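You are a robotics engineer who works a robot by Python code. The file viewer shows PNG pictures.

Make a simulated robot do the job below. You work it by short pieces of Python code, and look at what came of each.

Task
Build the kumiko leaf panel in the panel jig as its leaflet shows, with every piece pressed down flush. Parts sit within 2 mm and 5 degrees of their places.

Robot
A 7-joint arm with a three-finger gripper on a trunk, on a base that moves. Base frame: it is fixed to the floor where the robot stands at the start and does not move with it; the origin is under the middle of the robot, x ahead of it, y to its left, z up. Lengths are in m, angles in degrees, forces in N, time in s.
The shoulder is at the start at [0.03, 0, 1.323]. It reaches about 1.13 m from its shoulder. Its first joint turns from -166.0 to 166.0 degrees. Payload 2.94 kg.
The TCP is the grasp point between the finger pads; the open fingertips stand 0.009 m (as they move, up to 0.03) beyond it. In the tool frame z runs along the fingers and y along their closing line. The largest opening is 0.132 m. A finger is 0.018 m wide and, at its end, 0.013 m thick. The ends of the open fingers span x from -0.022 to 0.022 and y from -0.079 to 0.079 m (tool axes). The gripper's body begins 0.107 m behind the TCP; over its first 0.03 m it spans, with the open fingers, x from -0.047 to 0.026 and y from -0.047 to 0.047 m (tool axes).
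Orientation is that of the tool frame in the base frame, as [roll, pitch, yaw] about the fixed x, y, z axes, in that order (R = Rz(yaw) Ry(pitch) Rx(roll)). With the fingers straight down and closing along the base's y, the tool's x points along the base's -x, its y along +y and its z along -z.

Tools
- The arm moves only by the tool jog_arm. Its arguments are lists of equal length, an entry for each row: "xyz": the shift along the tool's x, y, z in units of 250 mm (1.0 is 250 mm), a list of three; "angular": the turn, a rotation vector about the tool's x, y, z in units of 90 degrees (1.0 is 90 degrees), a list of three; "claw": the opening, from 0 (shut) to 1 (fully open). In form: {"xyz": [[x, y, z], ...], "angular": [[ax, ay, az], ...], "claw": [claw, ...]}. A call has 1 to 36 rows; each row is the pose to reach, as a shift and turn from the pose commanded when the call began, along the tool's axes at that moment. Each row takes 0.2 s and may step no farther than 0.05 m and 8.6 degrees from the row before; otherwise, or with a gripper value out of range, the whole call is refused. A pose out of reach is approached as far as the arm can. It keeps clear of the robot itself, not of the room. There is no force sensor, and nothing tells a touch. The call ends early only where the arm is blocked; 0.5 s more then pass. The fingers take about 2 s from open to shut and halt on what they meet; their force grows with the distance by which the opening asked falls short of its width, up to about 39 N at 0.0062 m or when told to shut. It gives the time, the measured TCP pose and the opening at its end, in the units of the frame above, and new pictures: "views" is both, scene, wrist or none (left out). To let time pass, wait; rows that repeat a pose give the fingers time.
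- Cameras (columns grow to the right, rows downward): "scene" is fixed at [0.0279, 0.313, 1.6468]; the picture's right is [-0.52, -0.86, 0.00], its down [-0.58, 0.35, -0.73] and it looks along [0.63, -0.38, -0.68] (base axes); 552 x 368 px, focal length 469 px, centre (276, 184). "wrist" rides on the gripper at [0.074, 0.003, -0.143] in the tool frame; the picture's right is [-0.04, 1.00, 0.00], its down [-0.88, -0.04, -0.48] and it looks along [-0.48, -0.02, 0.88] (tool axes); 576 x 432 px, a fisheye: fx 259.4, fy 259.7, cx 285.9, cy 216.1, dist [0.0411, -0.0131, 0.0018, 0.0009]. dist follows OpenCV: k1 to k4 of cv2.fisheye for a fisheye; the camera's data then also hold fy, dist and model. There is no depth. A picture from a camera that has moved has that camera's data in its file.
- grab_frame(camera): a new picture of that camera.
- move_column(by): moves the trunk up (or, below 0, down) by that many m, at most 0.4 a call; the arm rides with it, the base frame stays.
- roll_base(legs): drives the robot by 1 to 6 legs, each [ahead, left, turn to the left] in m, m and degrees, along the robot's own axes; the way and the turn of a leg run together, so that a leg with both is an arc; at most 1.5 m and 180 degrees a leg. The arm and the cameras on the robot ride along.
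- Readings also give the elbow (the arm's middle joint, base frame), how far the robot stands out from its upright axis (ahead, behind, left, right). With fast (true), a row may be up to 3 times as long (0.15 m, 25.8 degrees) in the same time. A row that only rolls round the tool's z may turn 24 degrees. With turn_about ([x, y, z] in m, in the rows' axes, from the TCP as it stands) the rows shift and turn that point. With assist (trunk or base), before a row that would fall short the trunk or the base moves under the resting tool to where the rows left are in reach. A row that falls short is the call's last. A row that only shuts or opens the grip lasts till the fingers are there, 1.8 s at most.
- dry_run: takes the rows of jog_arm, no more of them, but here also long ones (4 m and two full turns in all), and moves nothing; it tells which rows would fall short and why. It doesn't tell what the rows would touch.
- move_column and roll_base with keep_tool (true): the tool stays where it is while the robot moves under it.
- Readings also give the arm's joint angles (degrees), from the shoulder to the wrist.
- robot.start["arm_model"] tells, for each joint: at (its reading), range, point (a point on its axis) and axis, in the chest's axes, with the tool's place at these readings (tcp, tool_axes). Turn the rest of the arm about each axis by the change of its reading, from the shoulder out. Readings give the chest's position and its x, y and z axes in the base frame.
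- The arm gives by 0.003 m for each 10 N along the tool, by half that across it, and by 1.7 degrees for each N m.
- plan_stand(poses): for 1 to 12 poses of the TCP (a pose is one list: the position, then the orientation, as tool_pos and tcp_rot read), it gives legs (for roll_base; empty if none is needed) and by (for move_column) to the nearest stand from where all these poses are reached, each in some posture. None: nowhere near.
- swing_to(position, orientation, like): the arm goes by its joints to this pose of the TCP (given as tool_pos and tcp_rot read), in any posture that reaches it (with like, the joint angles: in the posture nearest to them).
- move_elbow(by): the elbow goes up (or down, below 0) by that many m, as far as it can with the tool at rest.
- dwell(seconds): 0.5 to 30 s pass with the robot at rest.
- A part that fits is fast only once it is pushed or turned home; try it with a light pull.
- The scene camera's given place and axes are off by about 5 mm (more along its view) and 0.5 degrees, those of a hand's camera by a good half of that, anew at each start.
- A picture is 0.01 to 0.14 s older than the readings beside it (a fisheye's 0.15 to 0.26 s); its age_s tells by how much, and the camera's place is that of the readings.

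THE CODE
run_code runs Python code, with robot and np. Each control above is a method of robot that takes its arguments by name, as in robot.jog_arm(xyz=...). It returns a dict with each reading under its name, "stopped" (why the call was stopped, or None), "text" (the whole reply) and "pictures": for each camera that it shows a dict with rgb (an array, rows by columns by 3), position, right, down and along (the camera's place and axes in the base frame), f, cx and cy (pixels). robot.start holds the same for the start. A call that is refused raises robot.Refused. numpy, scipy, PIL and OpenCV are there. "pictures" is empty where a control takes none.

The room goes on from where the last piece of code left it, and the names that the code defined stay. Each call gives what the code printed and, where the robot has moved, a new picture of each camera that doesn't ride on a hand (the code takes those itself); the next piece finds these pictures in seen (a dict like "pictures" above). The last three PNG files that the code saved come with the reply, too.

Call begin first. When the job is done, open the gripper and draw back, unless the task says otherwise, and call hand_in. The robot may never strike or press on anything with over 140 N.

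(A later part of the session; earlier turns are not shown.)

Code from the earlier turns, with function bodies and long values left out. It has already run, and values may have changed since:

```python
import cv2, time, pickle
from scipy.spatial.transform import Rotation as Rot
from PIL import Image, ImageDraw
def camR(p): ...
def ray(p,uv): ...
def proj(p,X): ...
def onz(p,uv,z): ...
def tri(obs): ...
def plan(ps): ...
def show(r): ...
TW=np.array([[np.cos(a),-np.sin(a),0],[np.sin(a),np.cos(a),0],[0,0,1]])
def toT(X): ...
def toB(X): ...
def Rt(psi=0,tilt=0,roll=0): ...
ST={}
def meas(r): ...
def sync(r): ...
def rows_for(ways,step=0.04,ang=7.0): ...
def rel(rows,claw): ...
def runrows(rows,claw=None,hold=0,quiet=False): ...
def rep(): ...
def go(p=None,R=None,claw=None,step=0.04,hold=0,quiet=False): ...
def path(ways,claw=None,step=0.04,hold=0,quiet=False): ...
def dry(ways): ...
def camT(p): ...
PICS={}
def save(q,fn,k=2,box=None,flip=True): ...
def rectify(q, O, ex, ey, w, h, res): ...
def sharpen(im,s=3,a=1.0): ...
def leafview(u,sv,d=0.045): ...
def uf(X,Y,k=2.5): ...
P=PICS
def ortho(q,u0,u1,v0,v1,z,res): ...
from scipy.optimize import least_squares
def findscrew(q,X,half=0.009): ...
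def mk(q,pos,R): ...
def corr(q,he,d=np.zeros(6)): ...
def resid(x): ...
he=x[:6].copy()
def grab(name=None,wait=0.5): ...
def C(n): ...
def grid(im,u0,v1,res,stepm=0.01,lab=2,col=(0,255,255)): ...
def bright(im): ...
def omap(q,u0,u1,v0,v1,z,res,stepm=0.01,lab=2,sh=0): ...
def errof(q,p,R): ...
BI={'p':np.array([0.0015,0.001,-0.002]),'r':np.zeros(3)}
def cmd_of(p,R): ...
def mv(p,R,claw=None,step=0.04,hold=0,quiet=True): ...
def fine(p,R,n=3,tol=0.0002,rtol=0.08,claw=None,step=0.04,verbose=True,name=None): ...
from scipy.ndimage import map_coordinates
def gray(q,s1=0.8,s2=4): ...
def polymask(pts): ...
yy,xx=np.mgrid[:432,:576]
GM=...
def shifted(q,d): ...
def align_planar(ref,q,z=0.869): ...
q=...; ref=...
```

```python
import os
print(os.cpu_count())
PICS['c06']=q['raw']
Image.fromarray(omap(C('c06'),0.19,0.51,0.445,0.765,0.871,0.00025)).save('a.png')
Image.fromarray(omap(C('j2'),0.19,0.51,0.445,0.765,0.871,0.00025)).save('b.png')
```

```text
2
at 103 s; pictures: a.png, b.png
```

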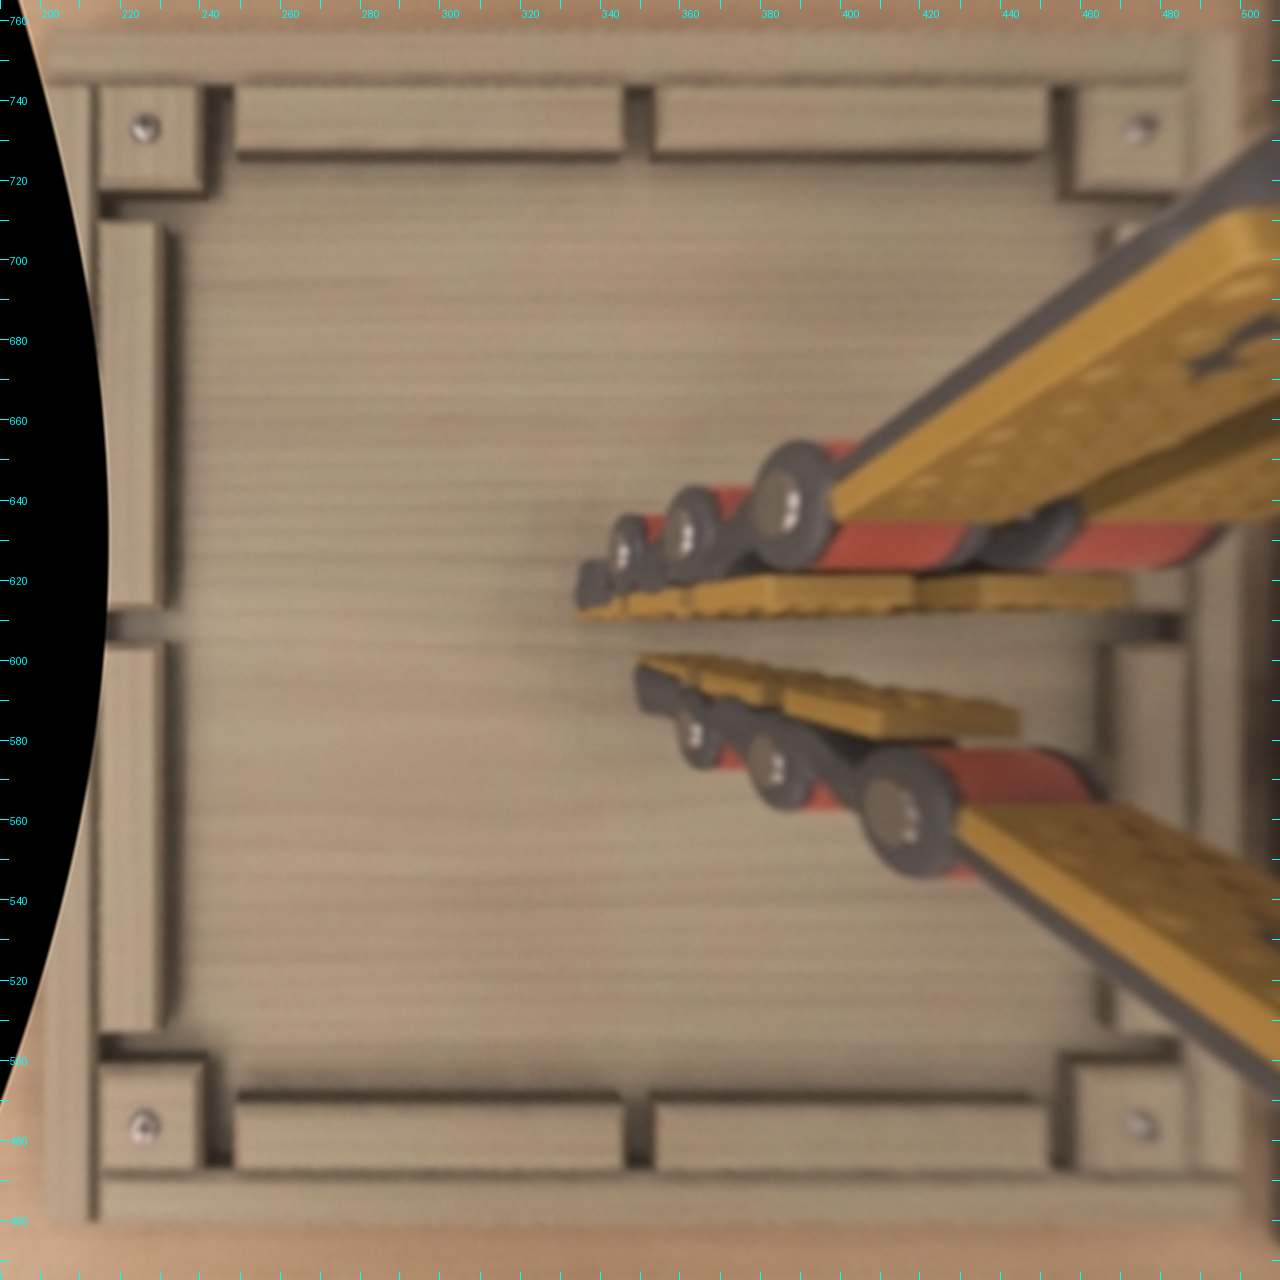

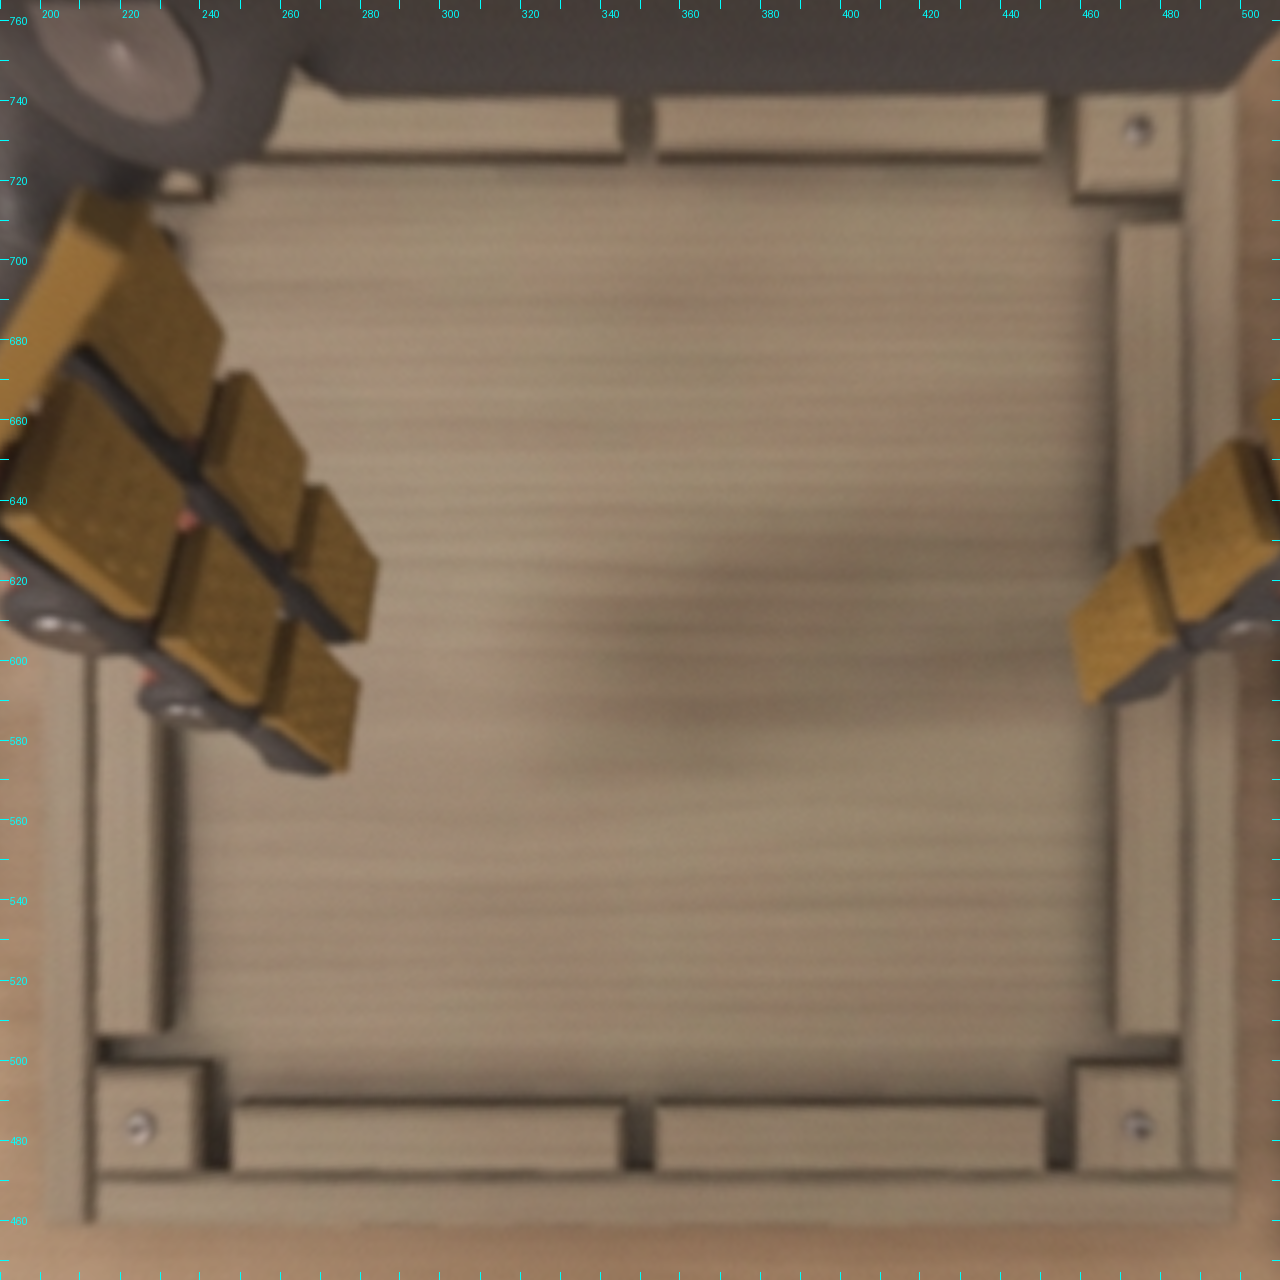

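```python
def chan(q,kind='lum'):
    f=q['rgb'].astype(np.float32)
    if kind=='lum': g=f.mean(2)
    elif kind=='red': g=f[...,0]
    return cv2.GaussianBlur(g,(0,0),0.5)
OFF=np.arange(-6,6.01,0.25)
def edge_meas(q,g,X,Tn,Nn,rng=2.5,minstr=4,pol=1,mask=None):
    # X pts, Tn tangents, Nn outward normals (3D). inside brighter if pol=1
    p=proj(q,X); t=proj(q,X+Tn*0.0005)-p; t/=np.linalg.norm(t,axis=1)[:,None]
    n=np.stack([-t[:,1],t[:,0]],1); o=proj(q,X+Nn*0.0005)-p; n*=np.sign((n*o).sum(1))[:,None]
    prof=0
    for s_ in(-1,0,1):
        S=p[:,None,:]+n[:,None,:]*OFF[None,:,None]+t[:,None,:]*s_
        prof=prof+map_coordinates(g,[S[...,1],S[...,0]],order=3,mode='nearest',prefilter=False)/3
    d=-np.gradient(prof,0.25,axis=1)*np.reshape(pol,(-1,1))
    dd=np.where(np.abs(OFF)[None,:]<=rng,d,-1e9); k=dd.argmax(1); i=np.arange(len(X))
    a,b,c=d[i,k-1],d[i,k],d[i,k+1]; den=a-2*b+c
    off=OFF[k]+0.25*0.5*(a-c)/np.where(np.abs(den)>1e-9,den,-1e-9)
    ok=(b>minstr)&(b>=a)&(b>=c)&(p[:,0]>5)&(p[:,0]<570)&(p[:,1]>5)&(p[:,1]<426)
    if mask is not None:
        pi=np.clip(p.round().astype(int),0,[575,431]); ok&=~mask[pi[:,1],pi[:,0]]
    return p+n*off[:,None],n,b,ok
def seg(A,B,N,sp=0.003,trim=0.002):
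    A=np.array(A,float);B=np.array(B,float);L=np.linalg.norm(B-A);t=(B-A)/L
    n=max(1,int((L-2*trim)/sp)+1); s_=np.linspace(trim,L-trim,n) if n>1 else np.array([L/2])
    return np.hstack([A+s_[:,None]*t,np.tile(t,(n,1)),np.tile(N,(n,1))])
def Rz(d): return Rot.from_euler('z',d,degrees=True).as_matrix()
def xf(E,R,t): return np.hstack([E[:,:3]@R.T+t,E[:,3:6]@R.T,E[:,6:9]@R.T])
def jig_edges(Pp=0.106,hw=0.0043,inn=0.119,inc=0.1103):
    E=[]
    for sg in(1,-1):
        E.append(seg([sg*0.005,inn,0],[sg*0.101,inn,0],[0,-1,0]) if True else None)
        for x,nx in((hw,-1),(Pp-hw,1),(Pp+hw,-1)):
            E.append(seg([sg*x,0.120,0],[sg*x,0.135,0],[sg*nx,0,0],sp=0.0015))
    E=np.vstack(E); return np.vstack([xf(E,Rz(a),np.zeros(3)) for a in(0,90,180,270)])
GMO=polymask([(130,-10),(230,220),(170,450),(330,630),(470,680),(510,490),(400,290),(480,240),(1030,230),(1090,300),(960,520),(980,610),(1120,550),(1260,380),(1180,220),(1330,-10)])|(np.hypot(xx-286,yy-216)>285)
def gmask(q): return GMO if q['w']>0.1 else GM
def overlay(q,pts,fn,k=2.5,cols=None,box=None):
    im=Image.fromarray(q['rgb']).rotate(180).resize((int(576*k),int(432*k)),Image.BICUBIC); d=ImageDraw.Draw(im)
    for j,pp in enumerate(pts):
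        col=(cols or [(255,0,0),(0,255,0),(0,128,255),(255,255,0)])[j]
        for x,y in pp:
            X=(575.5-x)*k;Y=(431.5-y)*k; d.ellipse([X-1,Y-1,X+1,Y+1],fill=col)
    if box: im=im.crop([int(b*k/2.5) for b in box])
    im.save(fn)
jn=['j%d'%i for i in range(1,9)]+['c16','c06','r4','r5','r1','r2','r3']
jp=np.array([0.3498,0.6078,0.871,0.0, 0.106,0.0043,0.119]); D=np.zeros((len(jn),6)); he2=he.copy()
def JE(jp): return xf(jig_edges(*jp[4:7]),Rz(np.degrees(jp[3])),jp[:3])
for it in range(4):
    E=JE(jp); M=[]
    for i,n in enumerate(jn):
        q=corr(P[n],he2,D[i]); M.append(edge_meas(q,chan(q),E[:,:3],E[:,3:6],E[:,6:],rng=2.5 if it<2 else 1.5,mask=gmask(q)))
    def f(x):
        h=x[:6];j=x[6:13];Dd=x[13:].reshape(-1,6);E=JE(j);out=[]
        for i,n in enumerate(jn):
            m,nn,b,ok=M[i]; r_=((proj(corr(P[n],h,Dd[i]),E[ok,:3])-m[ok])*nn[ok]).sum(1)
            out.append(np.sign(r_)*np.sqrt(2*0.09*(np.sqrt(1+r_**2/0.09)-1))/0.8)
        return np.concatenate(out+[(Dd[:,:3]/0.0006).ravel(),(Dd[:,3:]/np.radians(0.08)).ravel(),h[:3]/0.003,h[3:]/np.radians(0.4)])
    sol=least_squares(f,np.r_[he2,jp,D.ravel()],x_scale=0.001); x=sol.x; he2=x[:6];jp=x[6:13];D=x[13:].reshape(-1,6)
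    print(it,he2[:3]*1000,np.degrees(he2[3:]),jp*1000,[int(m[3].sum()) for m in M],sol.fun[:-6*len(jn)-6].std()*0.8)
sd=np.sqrt(np.diag(np.linalg.inv(sol.jac.T@sol.jac))); print(sd[:13]*1000); print((D*[1000,1000,1000,57,57,57]).round(2))
i=jn.index('c06'); q=corr(P['c06'],he2,D[i]); E=JE(jp); overlay(q,[proj(q,E[:,:3]),M[i][0][M[i][3]]],'a.png')
```

```text
0 [-2.2906  2.7862  2.4497] [ 0.2097  0.0795 -0.0523] [349.58   607.7313 869.3172   0.8373 106.1541   4.4749 120.5627] [238, 254, 338, 313, 341, 334, 232, 300, 306, 262, 154, 144, 83, 112, 151] 0.3572374265477811
1 [-2.3996  2.9989  2.9062] [ 0.2185  0.0116 -0.0004] [349.3534 607.8047 868.1919  -0.6677 106.4714   4.5275 121.0621] [242, 260, 343, 313, 341, 336, 234, 300, 330, 325, 167, 145, 86, 121, 191] 0.37766089283327925
2 [-2.3851  3.0259  2.9655] [ 0.2134  0.0073 -0.0126] [349.3195 607.8008 868.0429  -0.5661 106.5297   4.5015 121.1154] [241, 256, 343, 312, 341, 334, 235, 298, 330, 296, 161, 145, 77, 120, 181] 0.3585218500400249
3 [-2.3785  2.9947  2.9638] [ 0.2114  0.0123 -0.0083] [349.3115 607.8119 868.0239  -0.5752 106.5382   4.5019 121.133 ] [241, 255, 343, 312, 341, 334, 235, 298, 330, 287, 159, 145, 78, 120, 181] 0.3552365825803599
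[0.2485 0.2598 1.5111 0.7161 0.8406 1.1272 0.2055 0.2125 1.5332 1.2234 0.1426 0.0318 0.1594]
[[-0.08  0.5  -0.38  0.08 -0.07  0.09]
 [-0.29 -0.33 -0.21  0.11 -0.05  0.02]
 [ 0.22 -0.11  0.39 -0.07 -0.22  0.01]
 [-0.17 -0.13 -0.46 -0.07 -0.09 -0.05]
 [-0.07  0.12 -0.11  0.02 -0.11 -0.01]
 [-0.4   0.37  0.42  0.04  0.02 -0.1 ]
 [ 0.03 -0.67  1.57 -0.    0.08  0.01]
 [ 0.02  0.65 -0.37 -0.08 -0.13  0.03]
 [-0.32 -0.38 -1.38  0.02  0.01  0.02]
 [-0.13  0.08  0.4  -0.03  0.    0.06]
 [ 0.57 -0.55 -0.1  -0.04 -0.01  0.01]
 [ 0.12  0.31 -0.02 -0.01 -0.01 -0.02]
 [ 0.11 -0.53 -0.23 -0.03 -0.02  0.04]
 [ 0.13 -0.6   0.66 -0.06  0.01 -0.04]
 [ 0.27  1.28 -0.16  0.06 -0.02 -0.05]]
at 103 s; pictures: a.png
```

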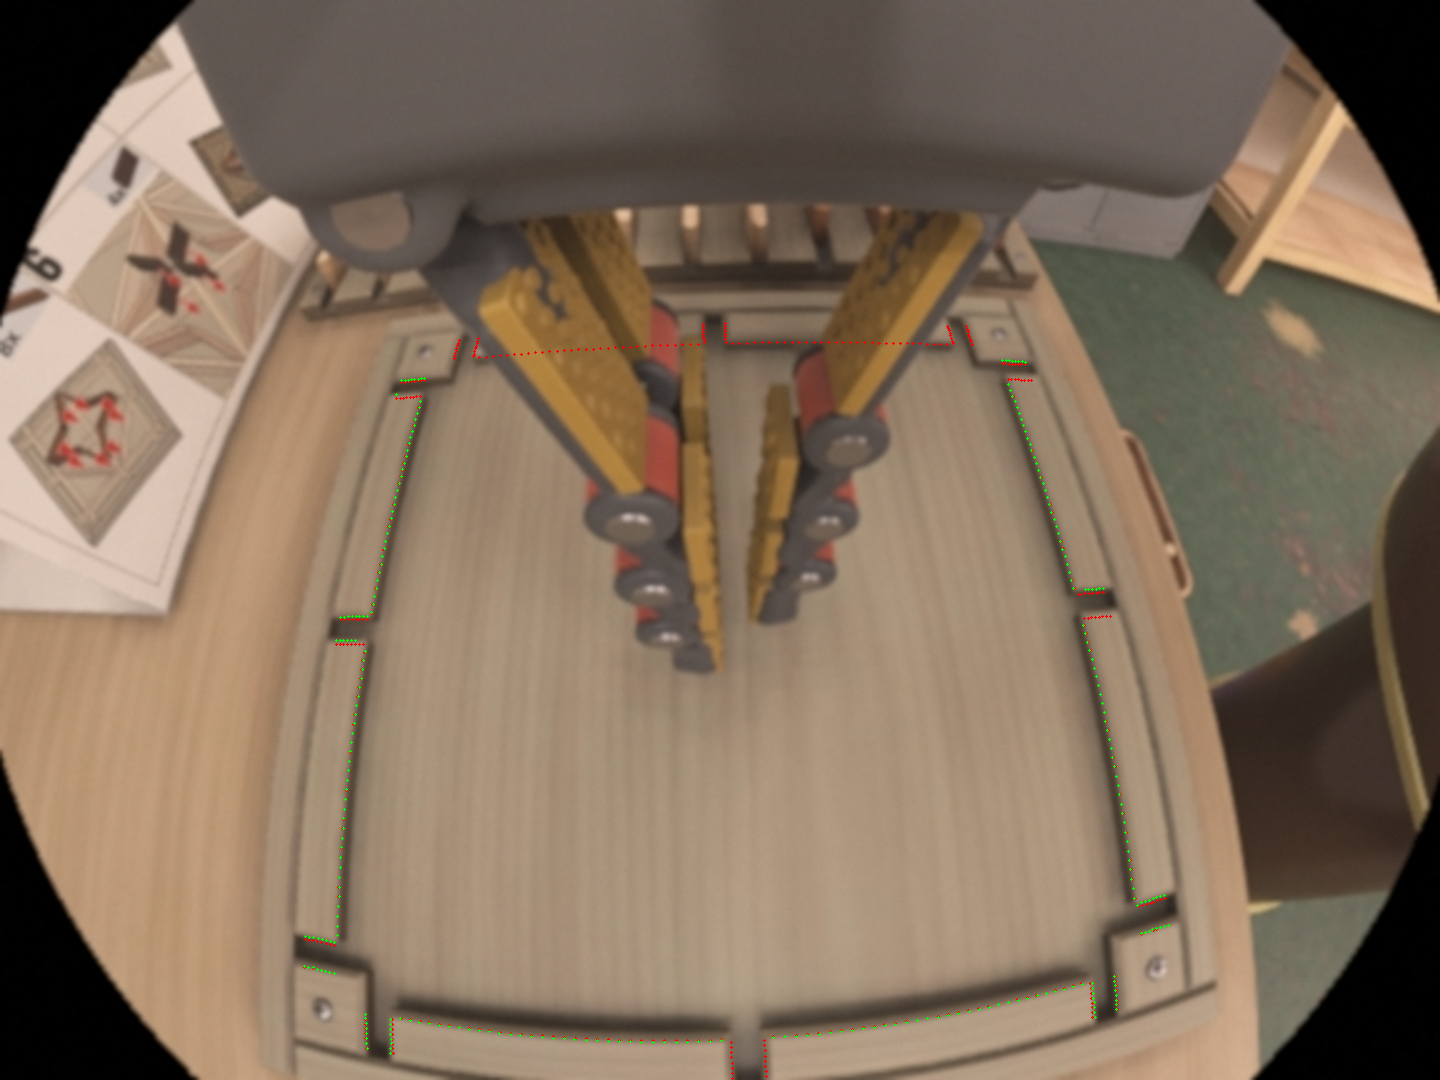

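```python
he=he2.copy()
mv([0.40,0.60,0.96],Rt(-60,0)); 
path([cmd_of([0.60,0.62,0.98],Rt(0,10)),cmd_of([0.68,0.66,0.94],Rt(0,35))],claw=1.0,hold=3)
q=grab('s1'); save(q,'a.png',2.5)
def side(q,u0,u1,v,z0,z1,res):
    return grid(sharpen(rectify(q,[u0,v,z1],[1,0,0],[0,0,-1],u1-u0,z1-z0,res),0.001/res,1.0),u0,z1,res,0.005,2)
Image.fromarray(np.vstack([side(q,0.61,0.76,0.645,0.85,0.89,0.0001),side(q,0.61,0.76,0.5805,0.85,0.89,0.0001),side(q,0.61,0.76,0.548,0.85,0.89,0.0001)])).save('b.png')
```

```text
t 109.5 p [0.6804 0.6589 0.9435] err mm [-1.  -1.1  3.3] rot err [-0.04 -0.04  0.26] w 0.132 q [47.0, 22.8, 69.2, 55.7, 75.5, 25.6, -115.5]
at 110 s; pictures: scene, a.png, b.png
```

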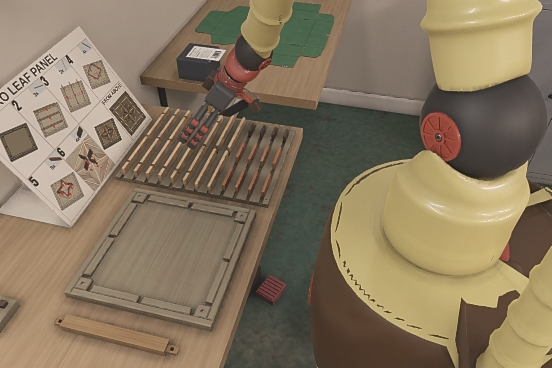

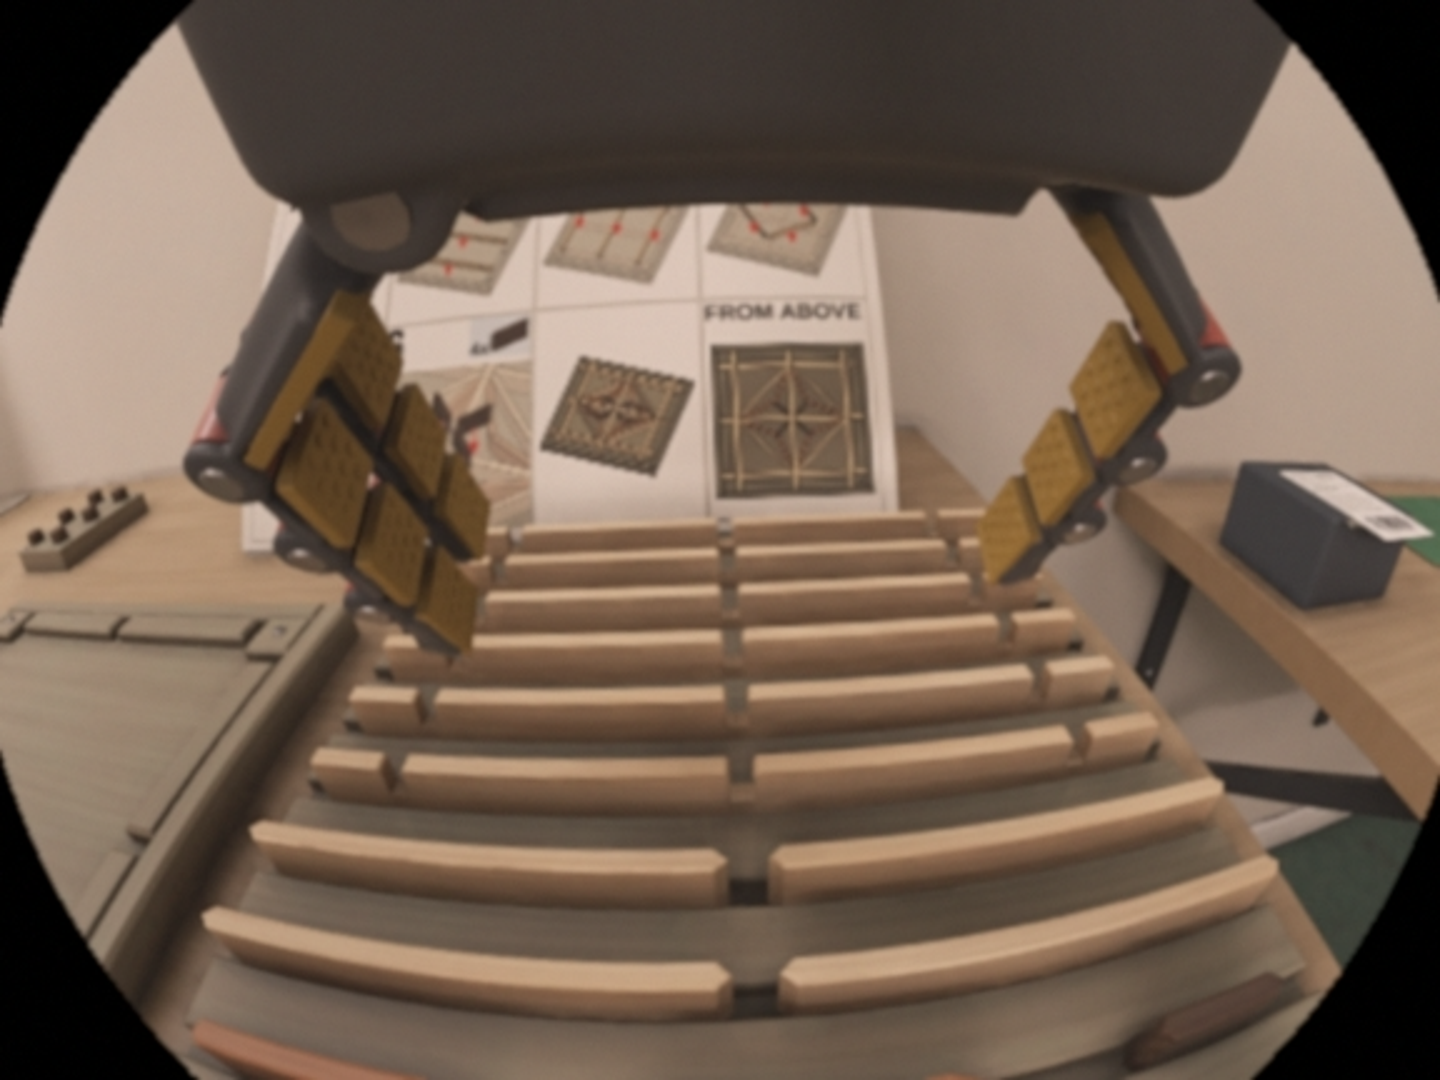

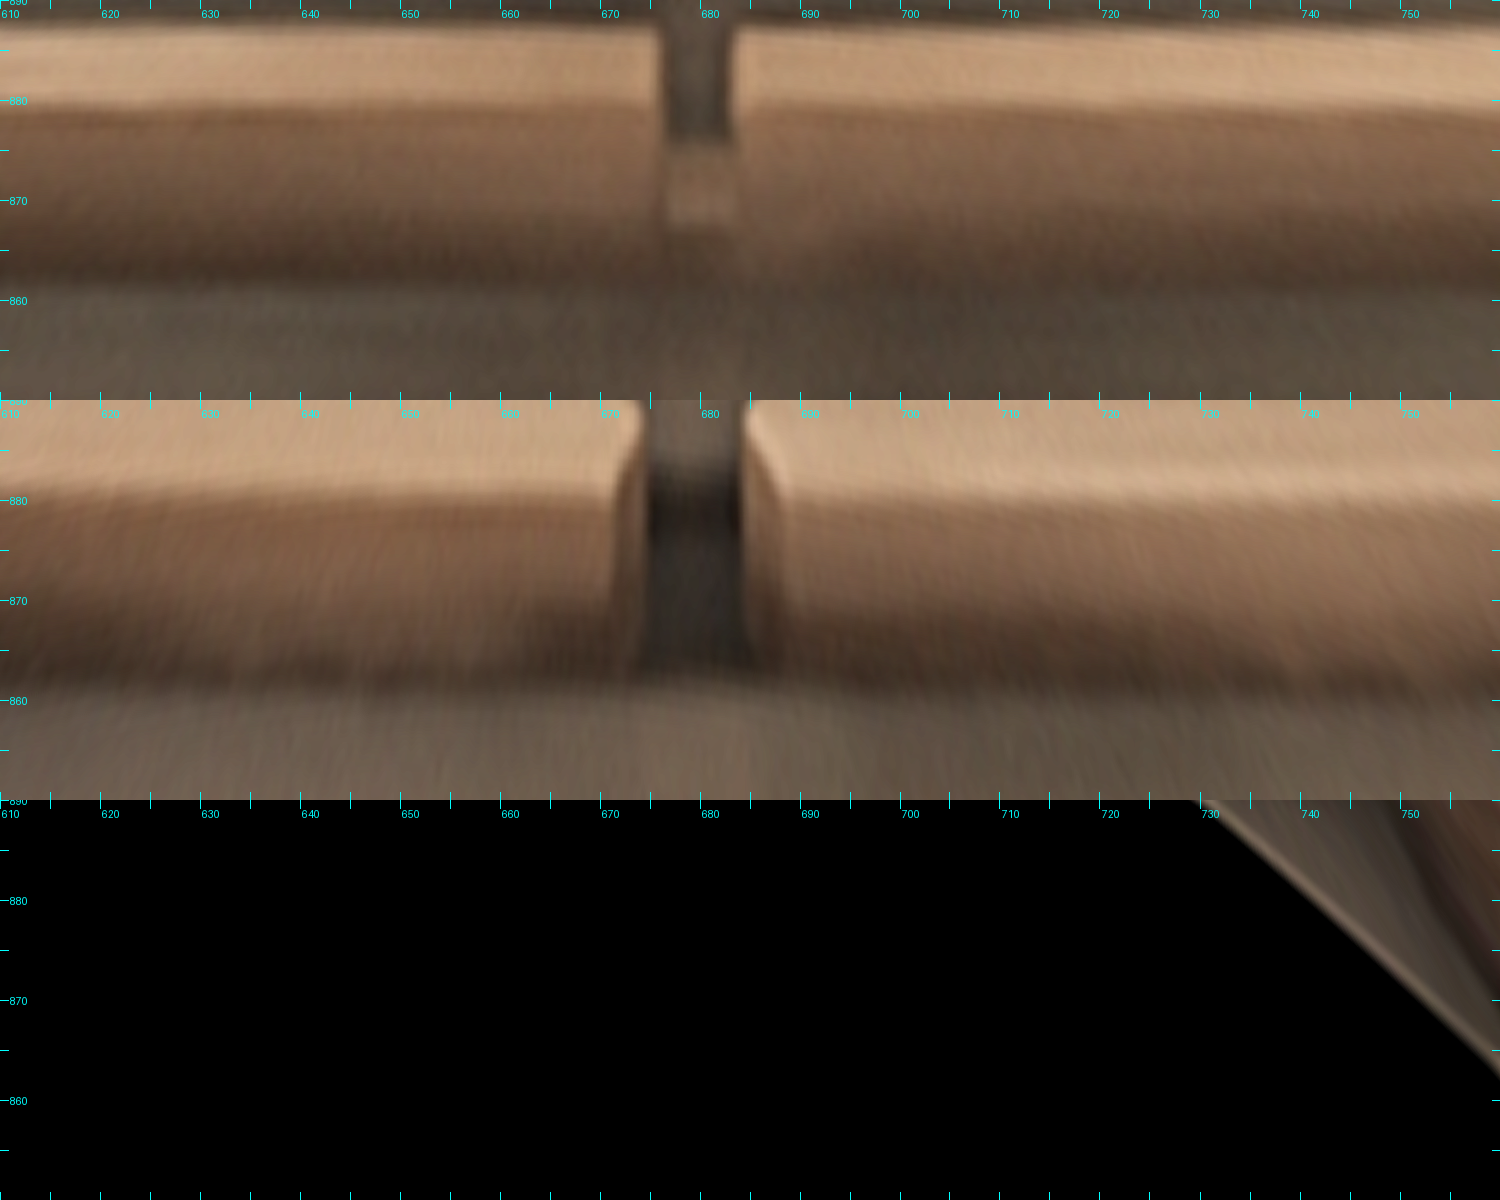

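```python
path([cmd_of([0.55,0.68,0.97],Rt(0,35)),cmd_of([0.35,0.765,0.915],Rt(0,40))])
q=grab('s2'); save(q,'a.png',2.5)
Image.fromarray(np.vstack([side(q,0.32,0.48,0.728,0.85,0.90,0.0001),omap(q,0.32,0.48,0.71,0.765,0.869,0.0001,0.005,2,1.0)])).save('b.png')
path([cmd_of([0.35,0.70,0.96],Rt(0,20)),cmd_of([0.40,0.61,0.96],Rt(-90,20)),cmd_of([0.505,0.608,0.925],Rt(-90,35))])
q=grab('s3'); save(q,'c.png',2.5)
```

```text
t 112.4 p [0.3466 0.7654 0.9194] err mm [-4.8  0.4  4.2] rot err [-0.34 -0.2  -0.36] w 0.132 q [9.8, 5.6, 90.7, 54.0, 146.7, 11.2, -154.5]
t 118.0 p [0.5042 0.6076 0.9255] err mm [-2.1 -0.4  0.3] rot err [-0.04 -0.12  0.01] w 0.132 q [10.0, 17.3, 62.4, 77.3, 112.0, -37.6, -39.4]
at 119 s; pictures: scene, a.png, b.png, c.png
```

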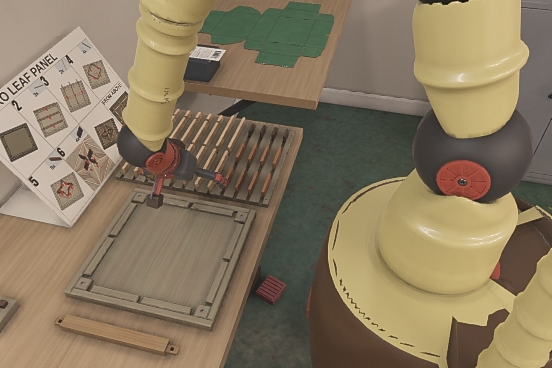

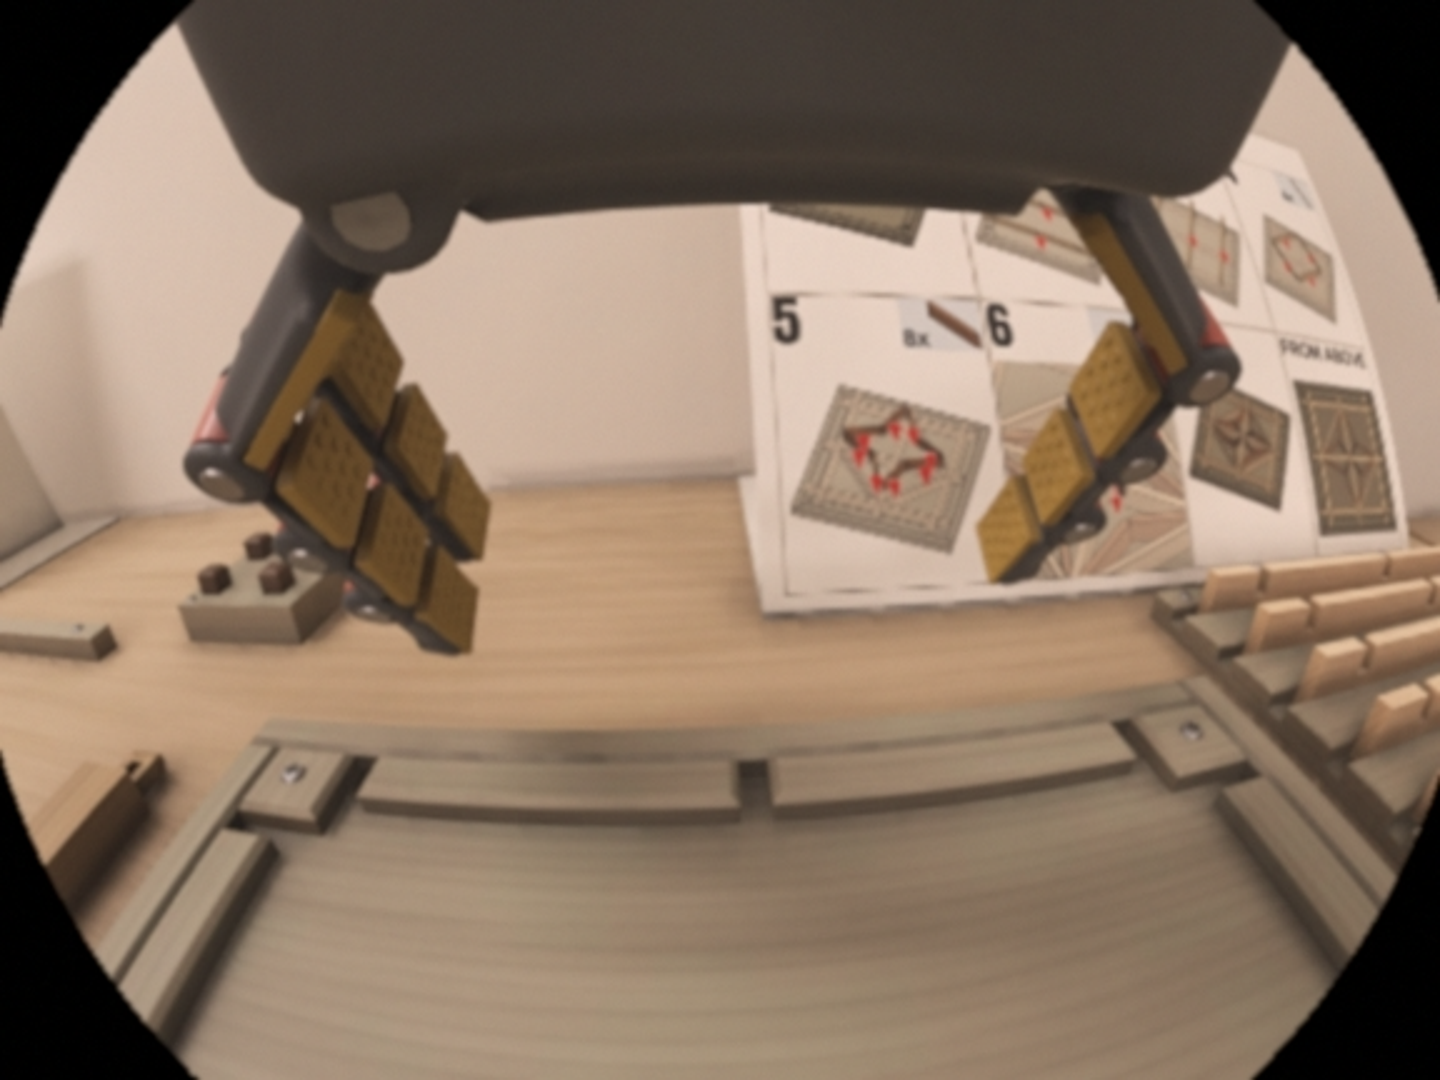

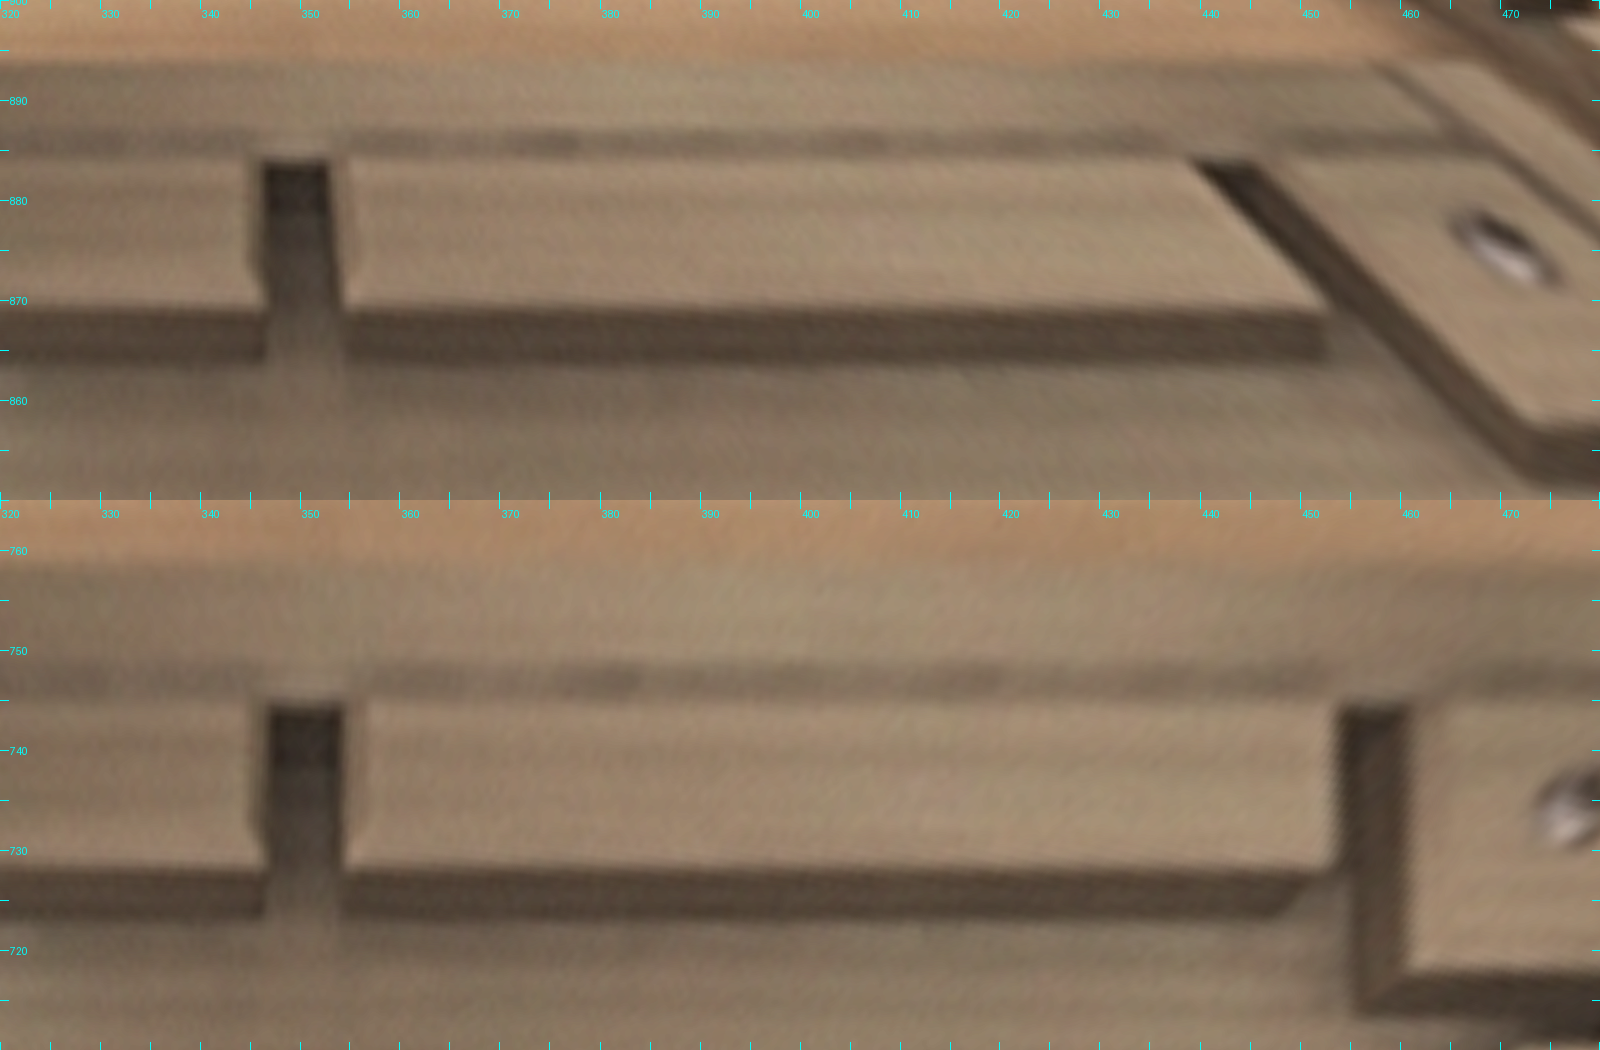

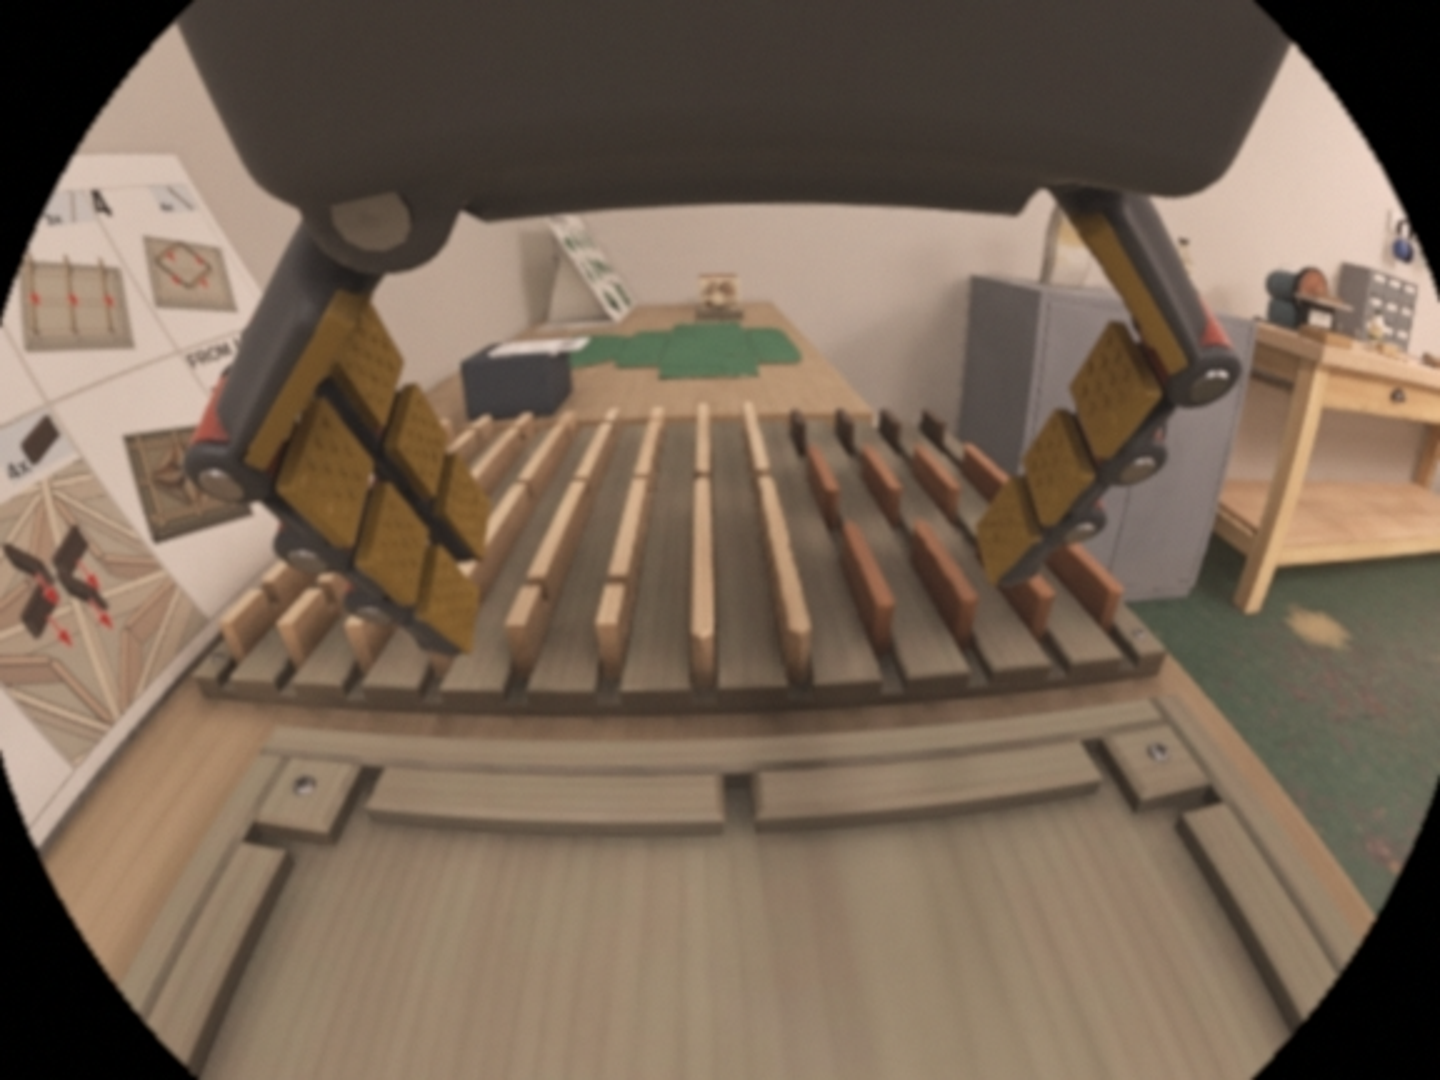

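```python
def pose_b(p,R): return toB(p).tolist(), Rot.from_matrix(TW@R).as_euler('xyz',degrees=True).tolist()
def swing(p,R,like):
    a,b=pose_b(p,R); r=robot.swing_to(position=a,orientation=b,like=like)
    ST['r']=r; ST['p']=np.array(p,float); ST['R']=R
    if r['stopped']: print('STOPPED',r['stopped']); sync(r)
    rep(); return r
go([0.47,0.58,1.06],Rt(-90,35))
swing([0.40,0.58,1.08],Rt(-90,0),[15,15,35,100,0,28,75])
BI={'p':np.zeros(3),'r':np.zeros(3)}
print(ST['r']['text'])
```

```text
t 120.6 p [0.4678 0.5794 1.0612] err mm [-2.2 -0.6  1.2] rot err [-0. -0. -0.] w 0.132 q [6.2, 1.4, 53.5, 94.5, 122.3, -42.4, -48.1]
t 124.5 p [0.4004 0.58   1.0799] err mm [ 0.4  0.  -0.1] rot err [-0.2  0.1  0. ] w 0.132 q [16.5, 1.9, 48.6, 94.7, 0.2, 34.7, 73.4]
time: 124.5
tool_pos: [0.6933, 0.127, 1.0799]
tcp_rot: [-179.8, -0.1, 135.0]
gripper_width: 0.132
joint angles: [16.5, 1.9, 48.6, 94.7, 0.2, 34.7, 73.4]
elbow: [0.4517, -0.0055, 1.6684]
trunk travel left (down, up): [-0.364, 0.176]
robot x, y, heading: [0.2501, -0.1236, 45.1]
stands out: [0.58, 0.291, 0.272, 0.27]
chest position: [0.2534, -0.1218, 1.3317]
chest axes: [[0.7076, 0.7066, -0.0039], [-0.7066, 0.7076, 0.0001], [0.0028, 0.0027, 1.0]]
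at 124 s; pictures: scene
```

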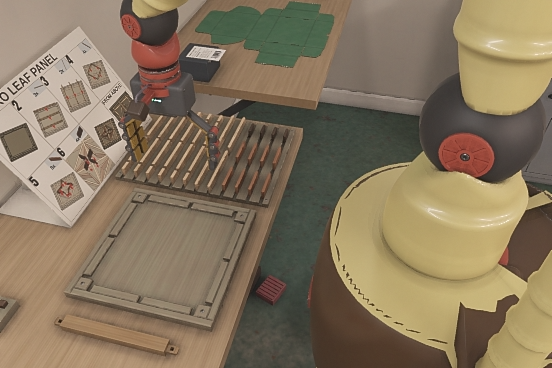

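```python
def poly_edges(poly,z=0,sp=0.003,trim=0.0015):
    poly=np.array(poly,float); E=[]
    for a,b in zip(poly,np.roll(poly,-1,0)):
        t=b-a;L=np.linalg.norm(t);t/=L
        if L<0.003: continue
        E.append(seg([*a,z],[*b,z],[t[1],-t[0],0],sp=sp if L>0.012 else 0.001,trim=trim if L>0.012 else min(0.002,L*0.4)))
    return np.vstack(E)
def rect(x0,x1,y0,y1): return [(x0,y0),(x1,y0),(x1,y1),(x0,y1)]
def strip_top(L=0.274,T=0.007,Pp=0.1065,nw=0.0074,fix=True):
    # fixed sampling so the count does not depend on parameters
    xs=[(-L/2,-Pp-nw/2,7),(-Pp+nw/2,-nw/2,24),(nw/2,Pp-nw/2,24),(Pp+nw/2,L/2,7)];E=[]
    for a,b,n in xs:
        for x in np.linspace(a+0.002,b-0.002,n):
            E+=[[x,T/2,0,1,0,0,0,1,0],[x,-T/2,0,1,0,0,0,-1,0]]
        for y in(-0.001,0,0.001): E+=[[a,y,0,0,1,0,-1,0,0],[b,y,0,0,1,0,1,0,0]]
    return np.array(E,float)
def rack_edges(rp):
    u,v,z,yaw,pitch,L,T,Pp,nw=rp; S=strip_top(L,T,Pp,nw)
    E=np.vstack([xf(S,np.eye(3),np.array([0,pitch*(i-2.5),0])) for i in range(6)])
    return xf(E,Rz(np.degrees(yaw)),np.array([u,v,z]))
def facing(q,E,lim=-0.5):
    d=q['position']-E[:,:3]; return (d*E[:,6:9]).sum(1)/d[:,2]>lim
jn=['j%d'%i for i in range(1,9)]+['c16','c06','r4','r5','r1','r2','r3','s1','s2','s3']
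D=np.vstack([D,np.zeros((3,6))]) if len(D)<len(jn) else D
rp=np.array([0.680,0.729,0.8795,0,0.032,0.274,0.007,0.1065,0.0074]); he2=he.copy()
def jig_edges(Pp=0.1065,hw=0.0043,inn=0.121):
    E=[]
    for sg in(1,-1):
        E.append(seg([sg*0.007,inn,0],[sg*0.099,inn,0],[0,-1,0]))
        for x,nx in((hw,-1),(Pp-hw,1),(Pp+hw,-1)):
            E.append(seg([sg*x,0.121,0],[sg*x,0.134,0],[sg*nx,0,0],sp=0.0015))
        E.append(seg([sg*(Pp+hw),0.112,0],[sg*(Pp+hw),0.121,0],[-sg,0,0],sp=0.0015))
    E=np.vstack(E); return np.vstack([xf(E,Rz(a),np.zeros(3)) for a in(0,90,180,270)])
def rob(r,s=0.3): return np.sign(r)*np.sqrt(2*s*s*(np.sqrt(1+r**2/s/s)-1))
for it in range(4):
    EJ=JE(jp);ER=rack_edges(rp);E=np.vstack([EJ,ER]); M=[]
    for i,n in enumerate(jn):
        q=corr(P[n],he2,D[i]); m=list(edge_meas(q,chan(q),E[:,:3],E[:,3:6],E[:,6:],rng=2.5 if it<2 else 1.2,mask=gmask(q)))
        d=E[:,:3]-q['position']; m[3]&=np.r_[facing(q,EJ,0.1),np.ones(len(ER),bool)]&(np.hypot(d[:,0],d[:,1])<-d[:,2]*1.8)&(np.linalg.norm(d,axis=1)<0.33); M.append(m)
    def f(x):
        h=x[:6];Dd=x[22:].reshape(-1,6);E=np.vstack([JE(x[6:13]),rack_edges(x[13:22])]);out=[]
        for i,n in enumerate(jn):
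            m,nn,b,ok=M[i]; out.append(rob(((proj(corr(P[n],h,Dd[i]),E[ok,:3])-m[ok])*nn[ok]).sum(1))/0.8)
        return np.concatenate(out+[(Dd[:,:3]/0.0006).ravel(),(Dd[:,3:]/np.radians(0.07)).ravel(),h[:3]/0.003,h[3:]/np.radians(0.4)])
    sol=least_squares(f,np.r_[he2,jp,rp,D.ravel()],x_scale=0.001,max_nfev=8); x=sol.x; he2=x[:6];jp=x[6:13];rp=x[13:22];D=x[22:].reshape(-1,6)
    print(it,he2[:3]*1000,np.degrees(he2[3:]),jp*1000,rp*1000,[int(m[3].sum()) for m in M],sol.fun[:-6*len(jn)-6].std()*0.8)
sd=np.sqrt(np.diag(np.linalg.inv(sol.jac.T@sol.jac))); print(sd[:22]*1000); print((D*[1000,1000,1000,57,57,57]).round(2))
```

```text
0 [-2.2144  2.8059  2.1345] [0.1812 0.0637 0.0183] [349.4235 607.7986 868.607   -0.885  106.1915   4.8634 121.2097] [680.6464 728.6158 880.4323  -1.979   32.0491 273.0461   7.4717 106.3255   7.7214] [252, 228, 278, 257, 412, 276, 230, 363, 265, 258, 138, 425, 785, 576, 237, 524, 126, 180] 0.26658395182551925
1 [-2.1743  2.787   2.0461] [0.1721 0.0653 0.0379] [349.4174 607.8481 868.6696  -1.2038 106.2409   4.8013 121.2183] [680.686  728.54   880.5289  -2.3903  32.0473 273.0176   7.4768 106.3128   7.7097] [252, 231, 278, 258, 411, 276, 229, 358, 266, 259, 133, 427, 789, 584, 238, 525, 129, 181] 0.2613805546529214
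2 [-2.1733  2.7804  2.0048] [0.1753 0.0814 0.023 ] [349.4439 607.806  868.5405  -0.8091 106.2751   4.8099 121.2794] [680.6099 728.6014 880.5631  -2.1441  32.0454 272.9985   7.4755 106.311    7.7092] [246, 214, 278, 257, 411, 276, 221, 356, 261, 235, 133, 426, 783, 584, 234, 525, 135, 181] 0.24263846139983586
3 [-2.1946  2.7323  1.9677] [0.1881 0.0991 0.0199] [349.4559 607.793  868.3375  -0.5622 106.3394   4.8387 121.3939] [680.5512 728.6141 880.5978  -2.0574  32.042  272.9771   7.474  106.3072   7.7098] [246, 205, 278, 256, 411, 276, 221, 355, 258, 233, 134, 427, 780, 584, 226, 525, 133, 181] 0.23472842745164277
[0.2245 0.2289 0.5658 0.6097 0.707  0.848  0.1937 0.1896 0.6301 0.9724 0.1536 0.0952 0.1851 0.3082 0.3012 0.5872 1.0513 0.0418 0.3766 0.0389 0.1427 0.0981]
[[ 0.59  0.73 -0.84  0.09 -0.04 -0.  ]
 [-0.47 -0.26  0.5  -0.   -0.   -0.02]
 [ 0.51 -0.09  0.23 -0.04 -0.18 -0.01]
 [ 0.01 -0.02 -0.75 -0.09 -0.07 -0.08]
 [ 0.29  0.15 -0.29  0.04 -0.08 -0.02]
 [ 0.14  0.31  0.13  0.02  0.03 -0.09]
 [-0.17 -0.77  1.67 -0.02  0.04  0.01]
 [ 0.15  0.23 -0.42 -0.06 -0.09  0.06]
 [-0.01 -0.53 -1.71  0.05 -0.05  0.08]
 [ 0.23 -0.08  0.29 -0.05  0.03  0.03]
 [ 0.75 -0.6   0.   -0.03 -0.01 -0.  ]
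 [-0.03  0.29 -0.89 -0.08  0.04 -0.08]
 [ 0.21  0.02  0.04 -0.01  0.02  0.05]
 [-0.24 -0.38  0.3  -0.01  0.03  0.03]
 [-0.21  0.12  0.49  0.02  0.    0.04]
 [ 0.44  0.02  0.91  0.05  0.01  0.  ]
 [-1.11  0.53 -0.3   0.01  0.02  0.02]
 [-1.08  0.33  0.63  0.02  0.01 -0.  ]]
at 124 s; pictures: none, as the robot has not moved
```

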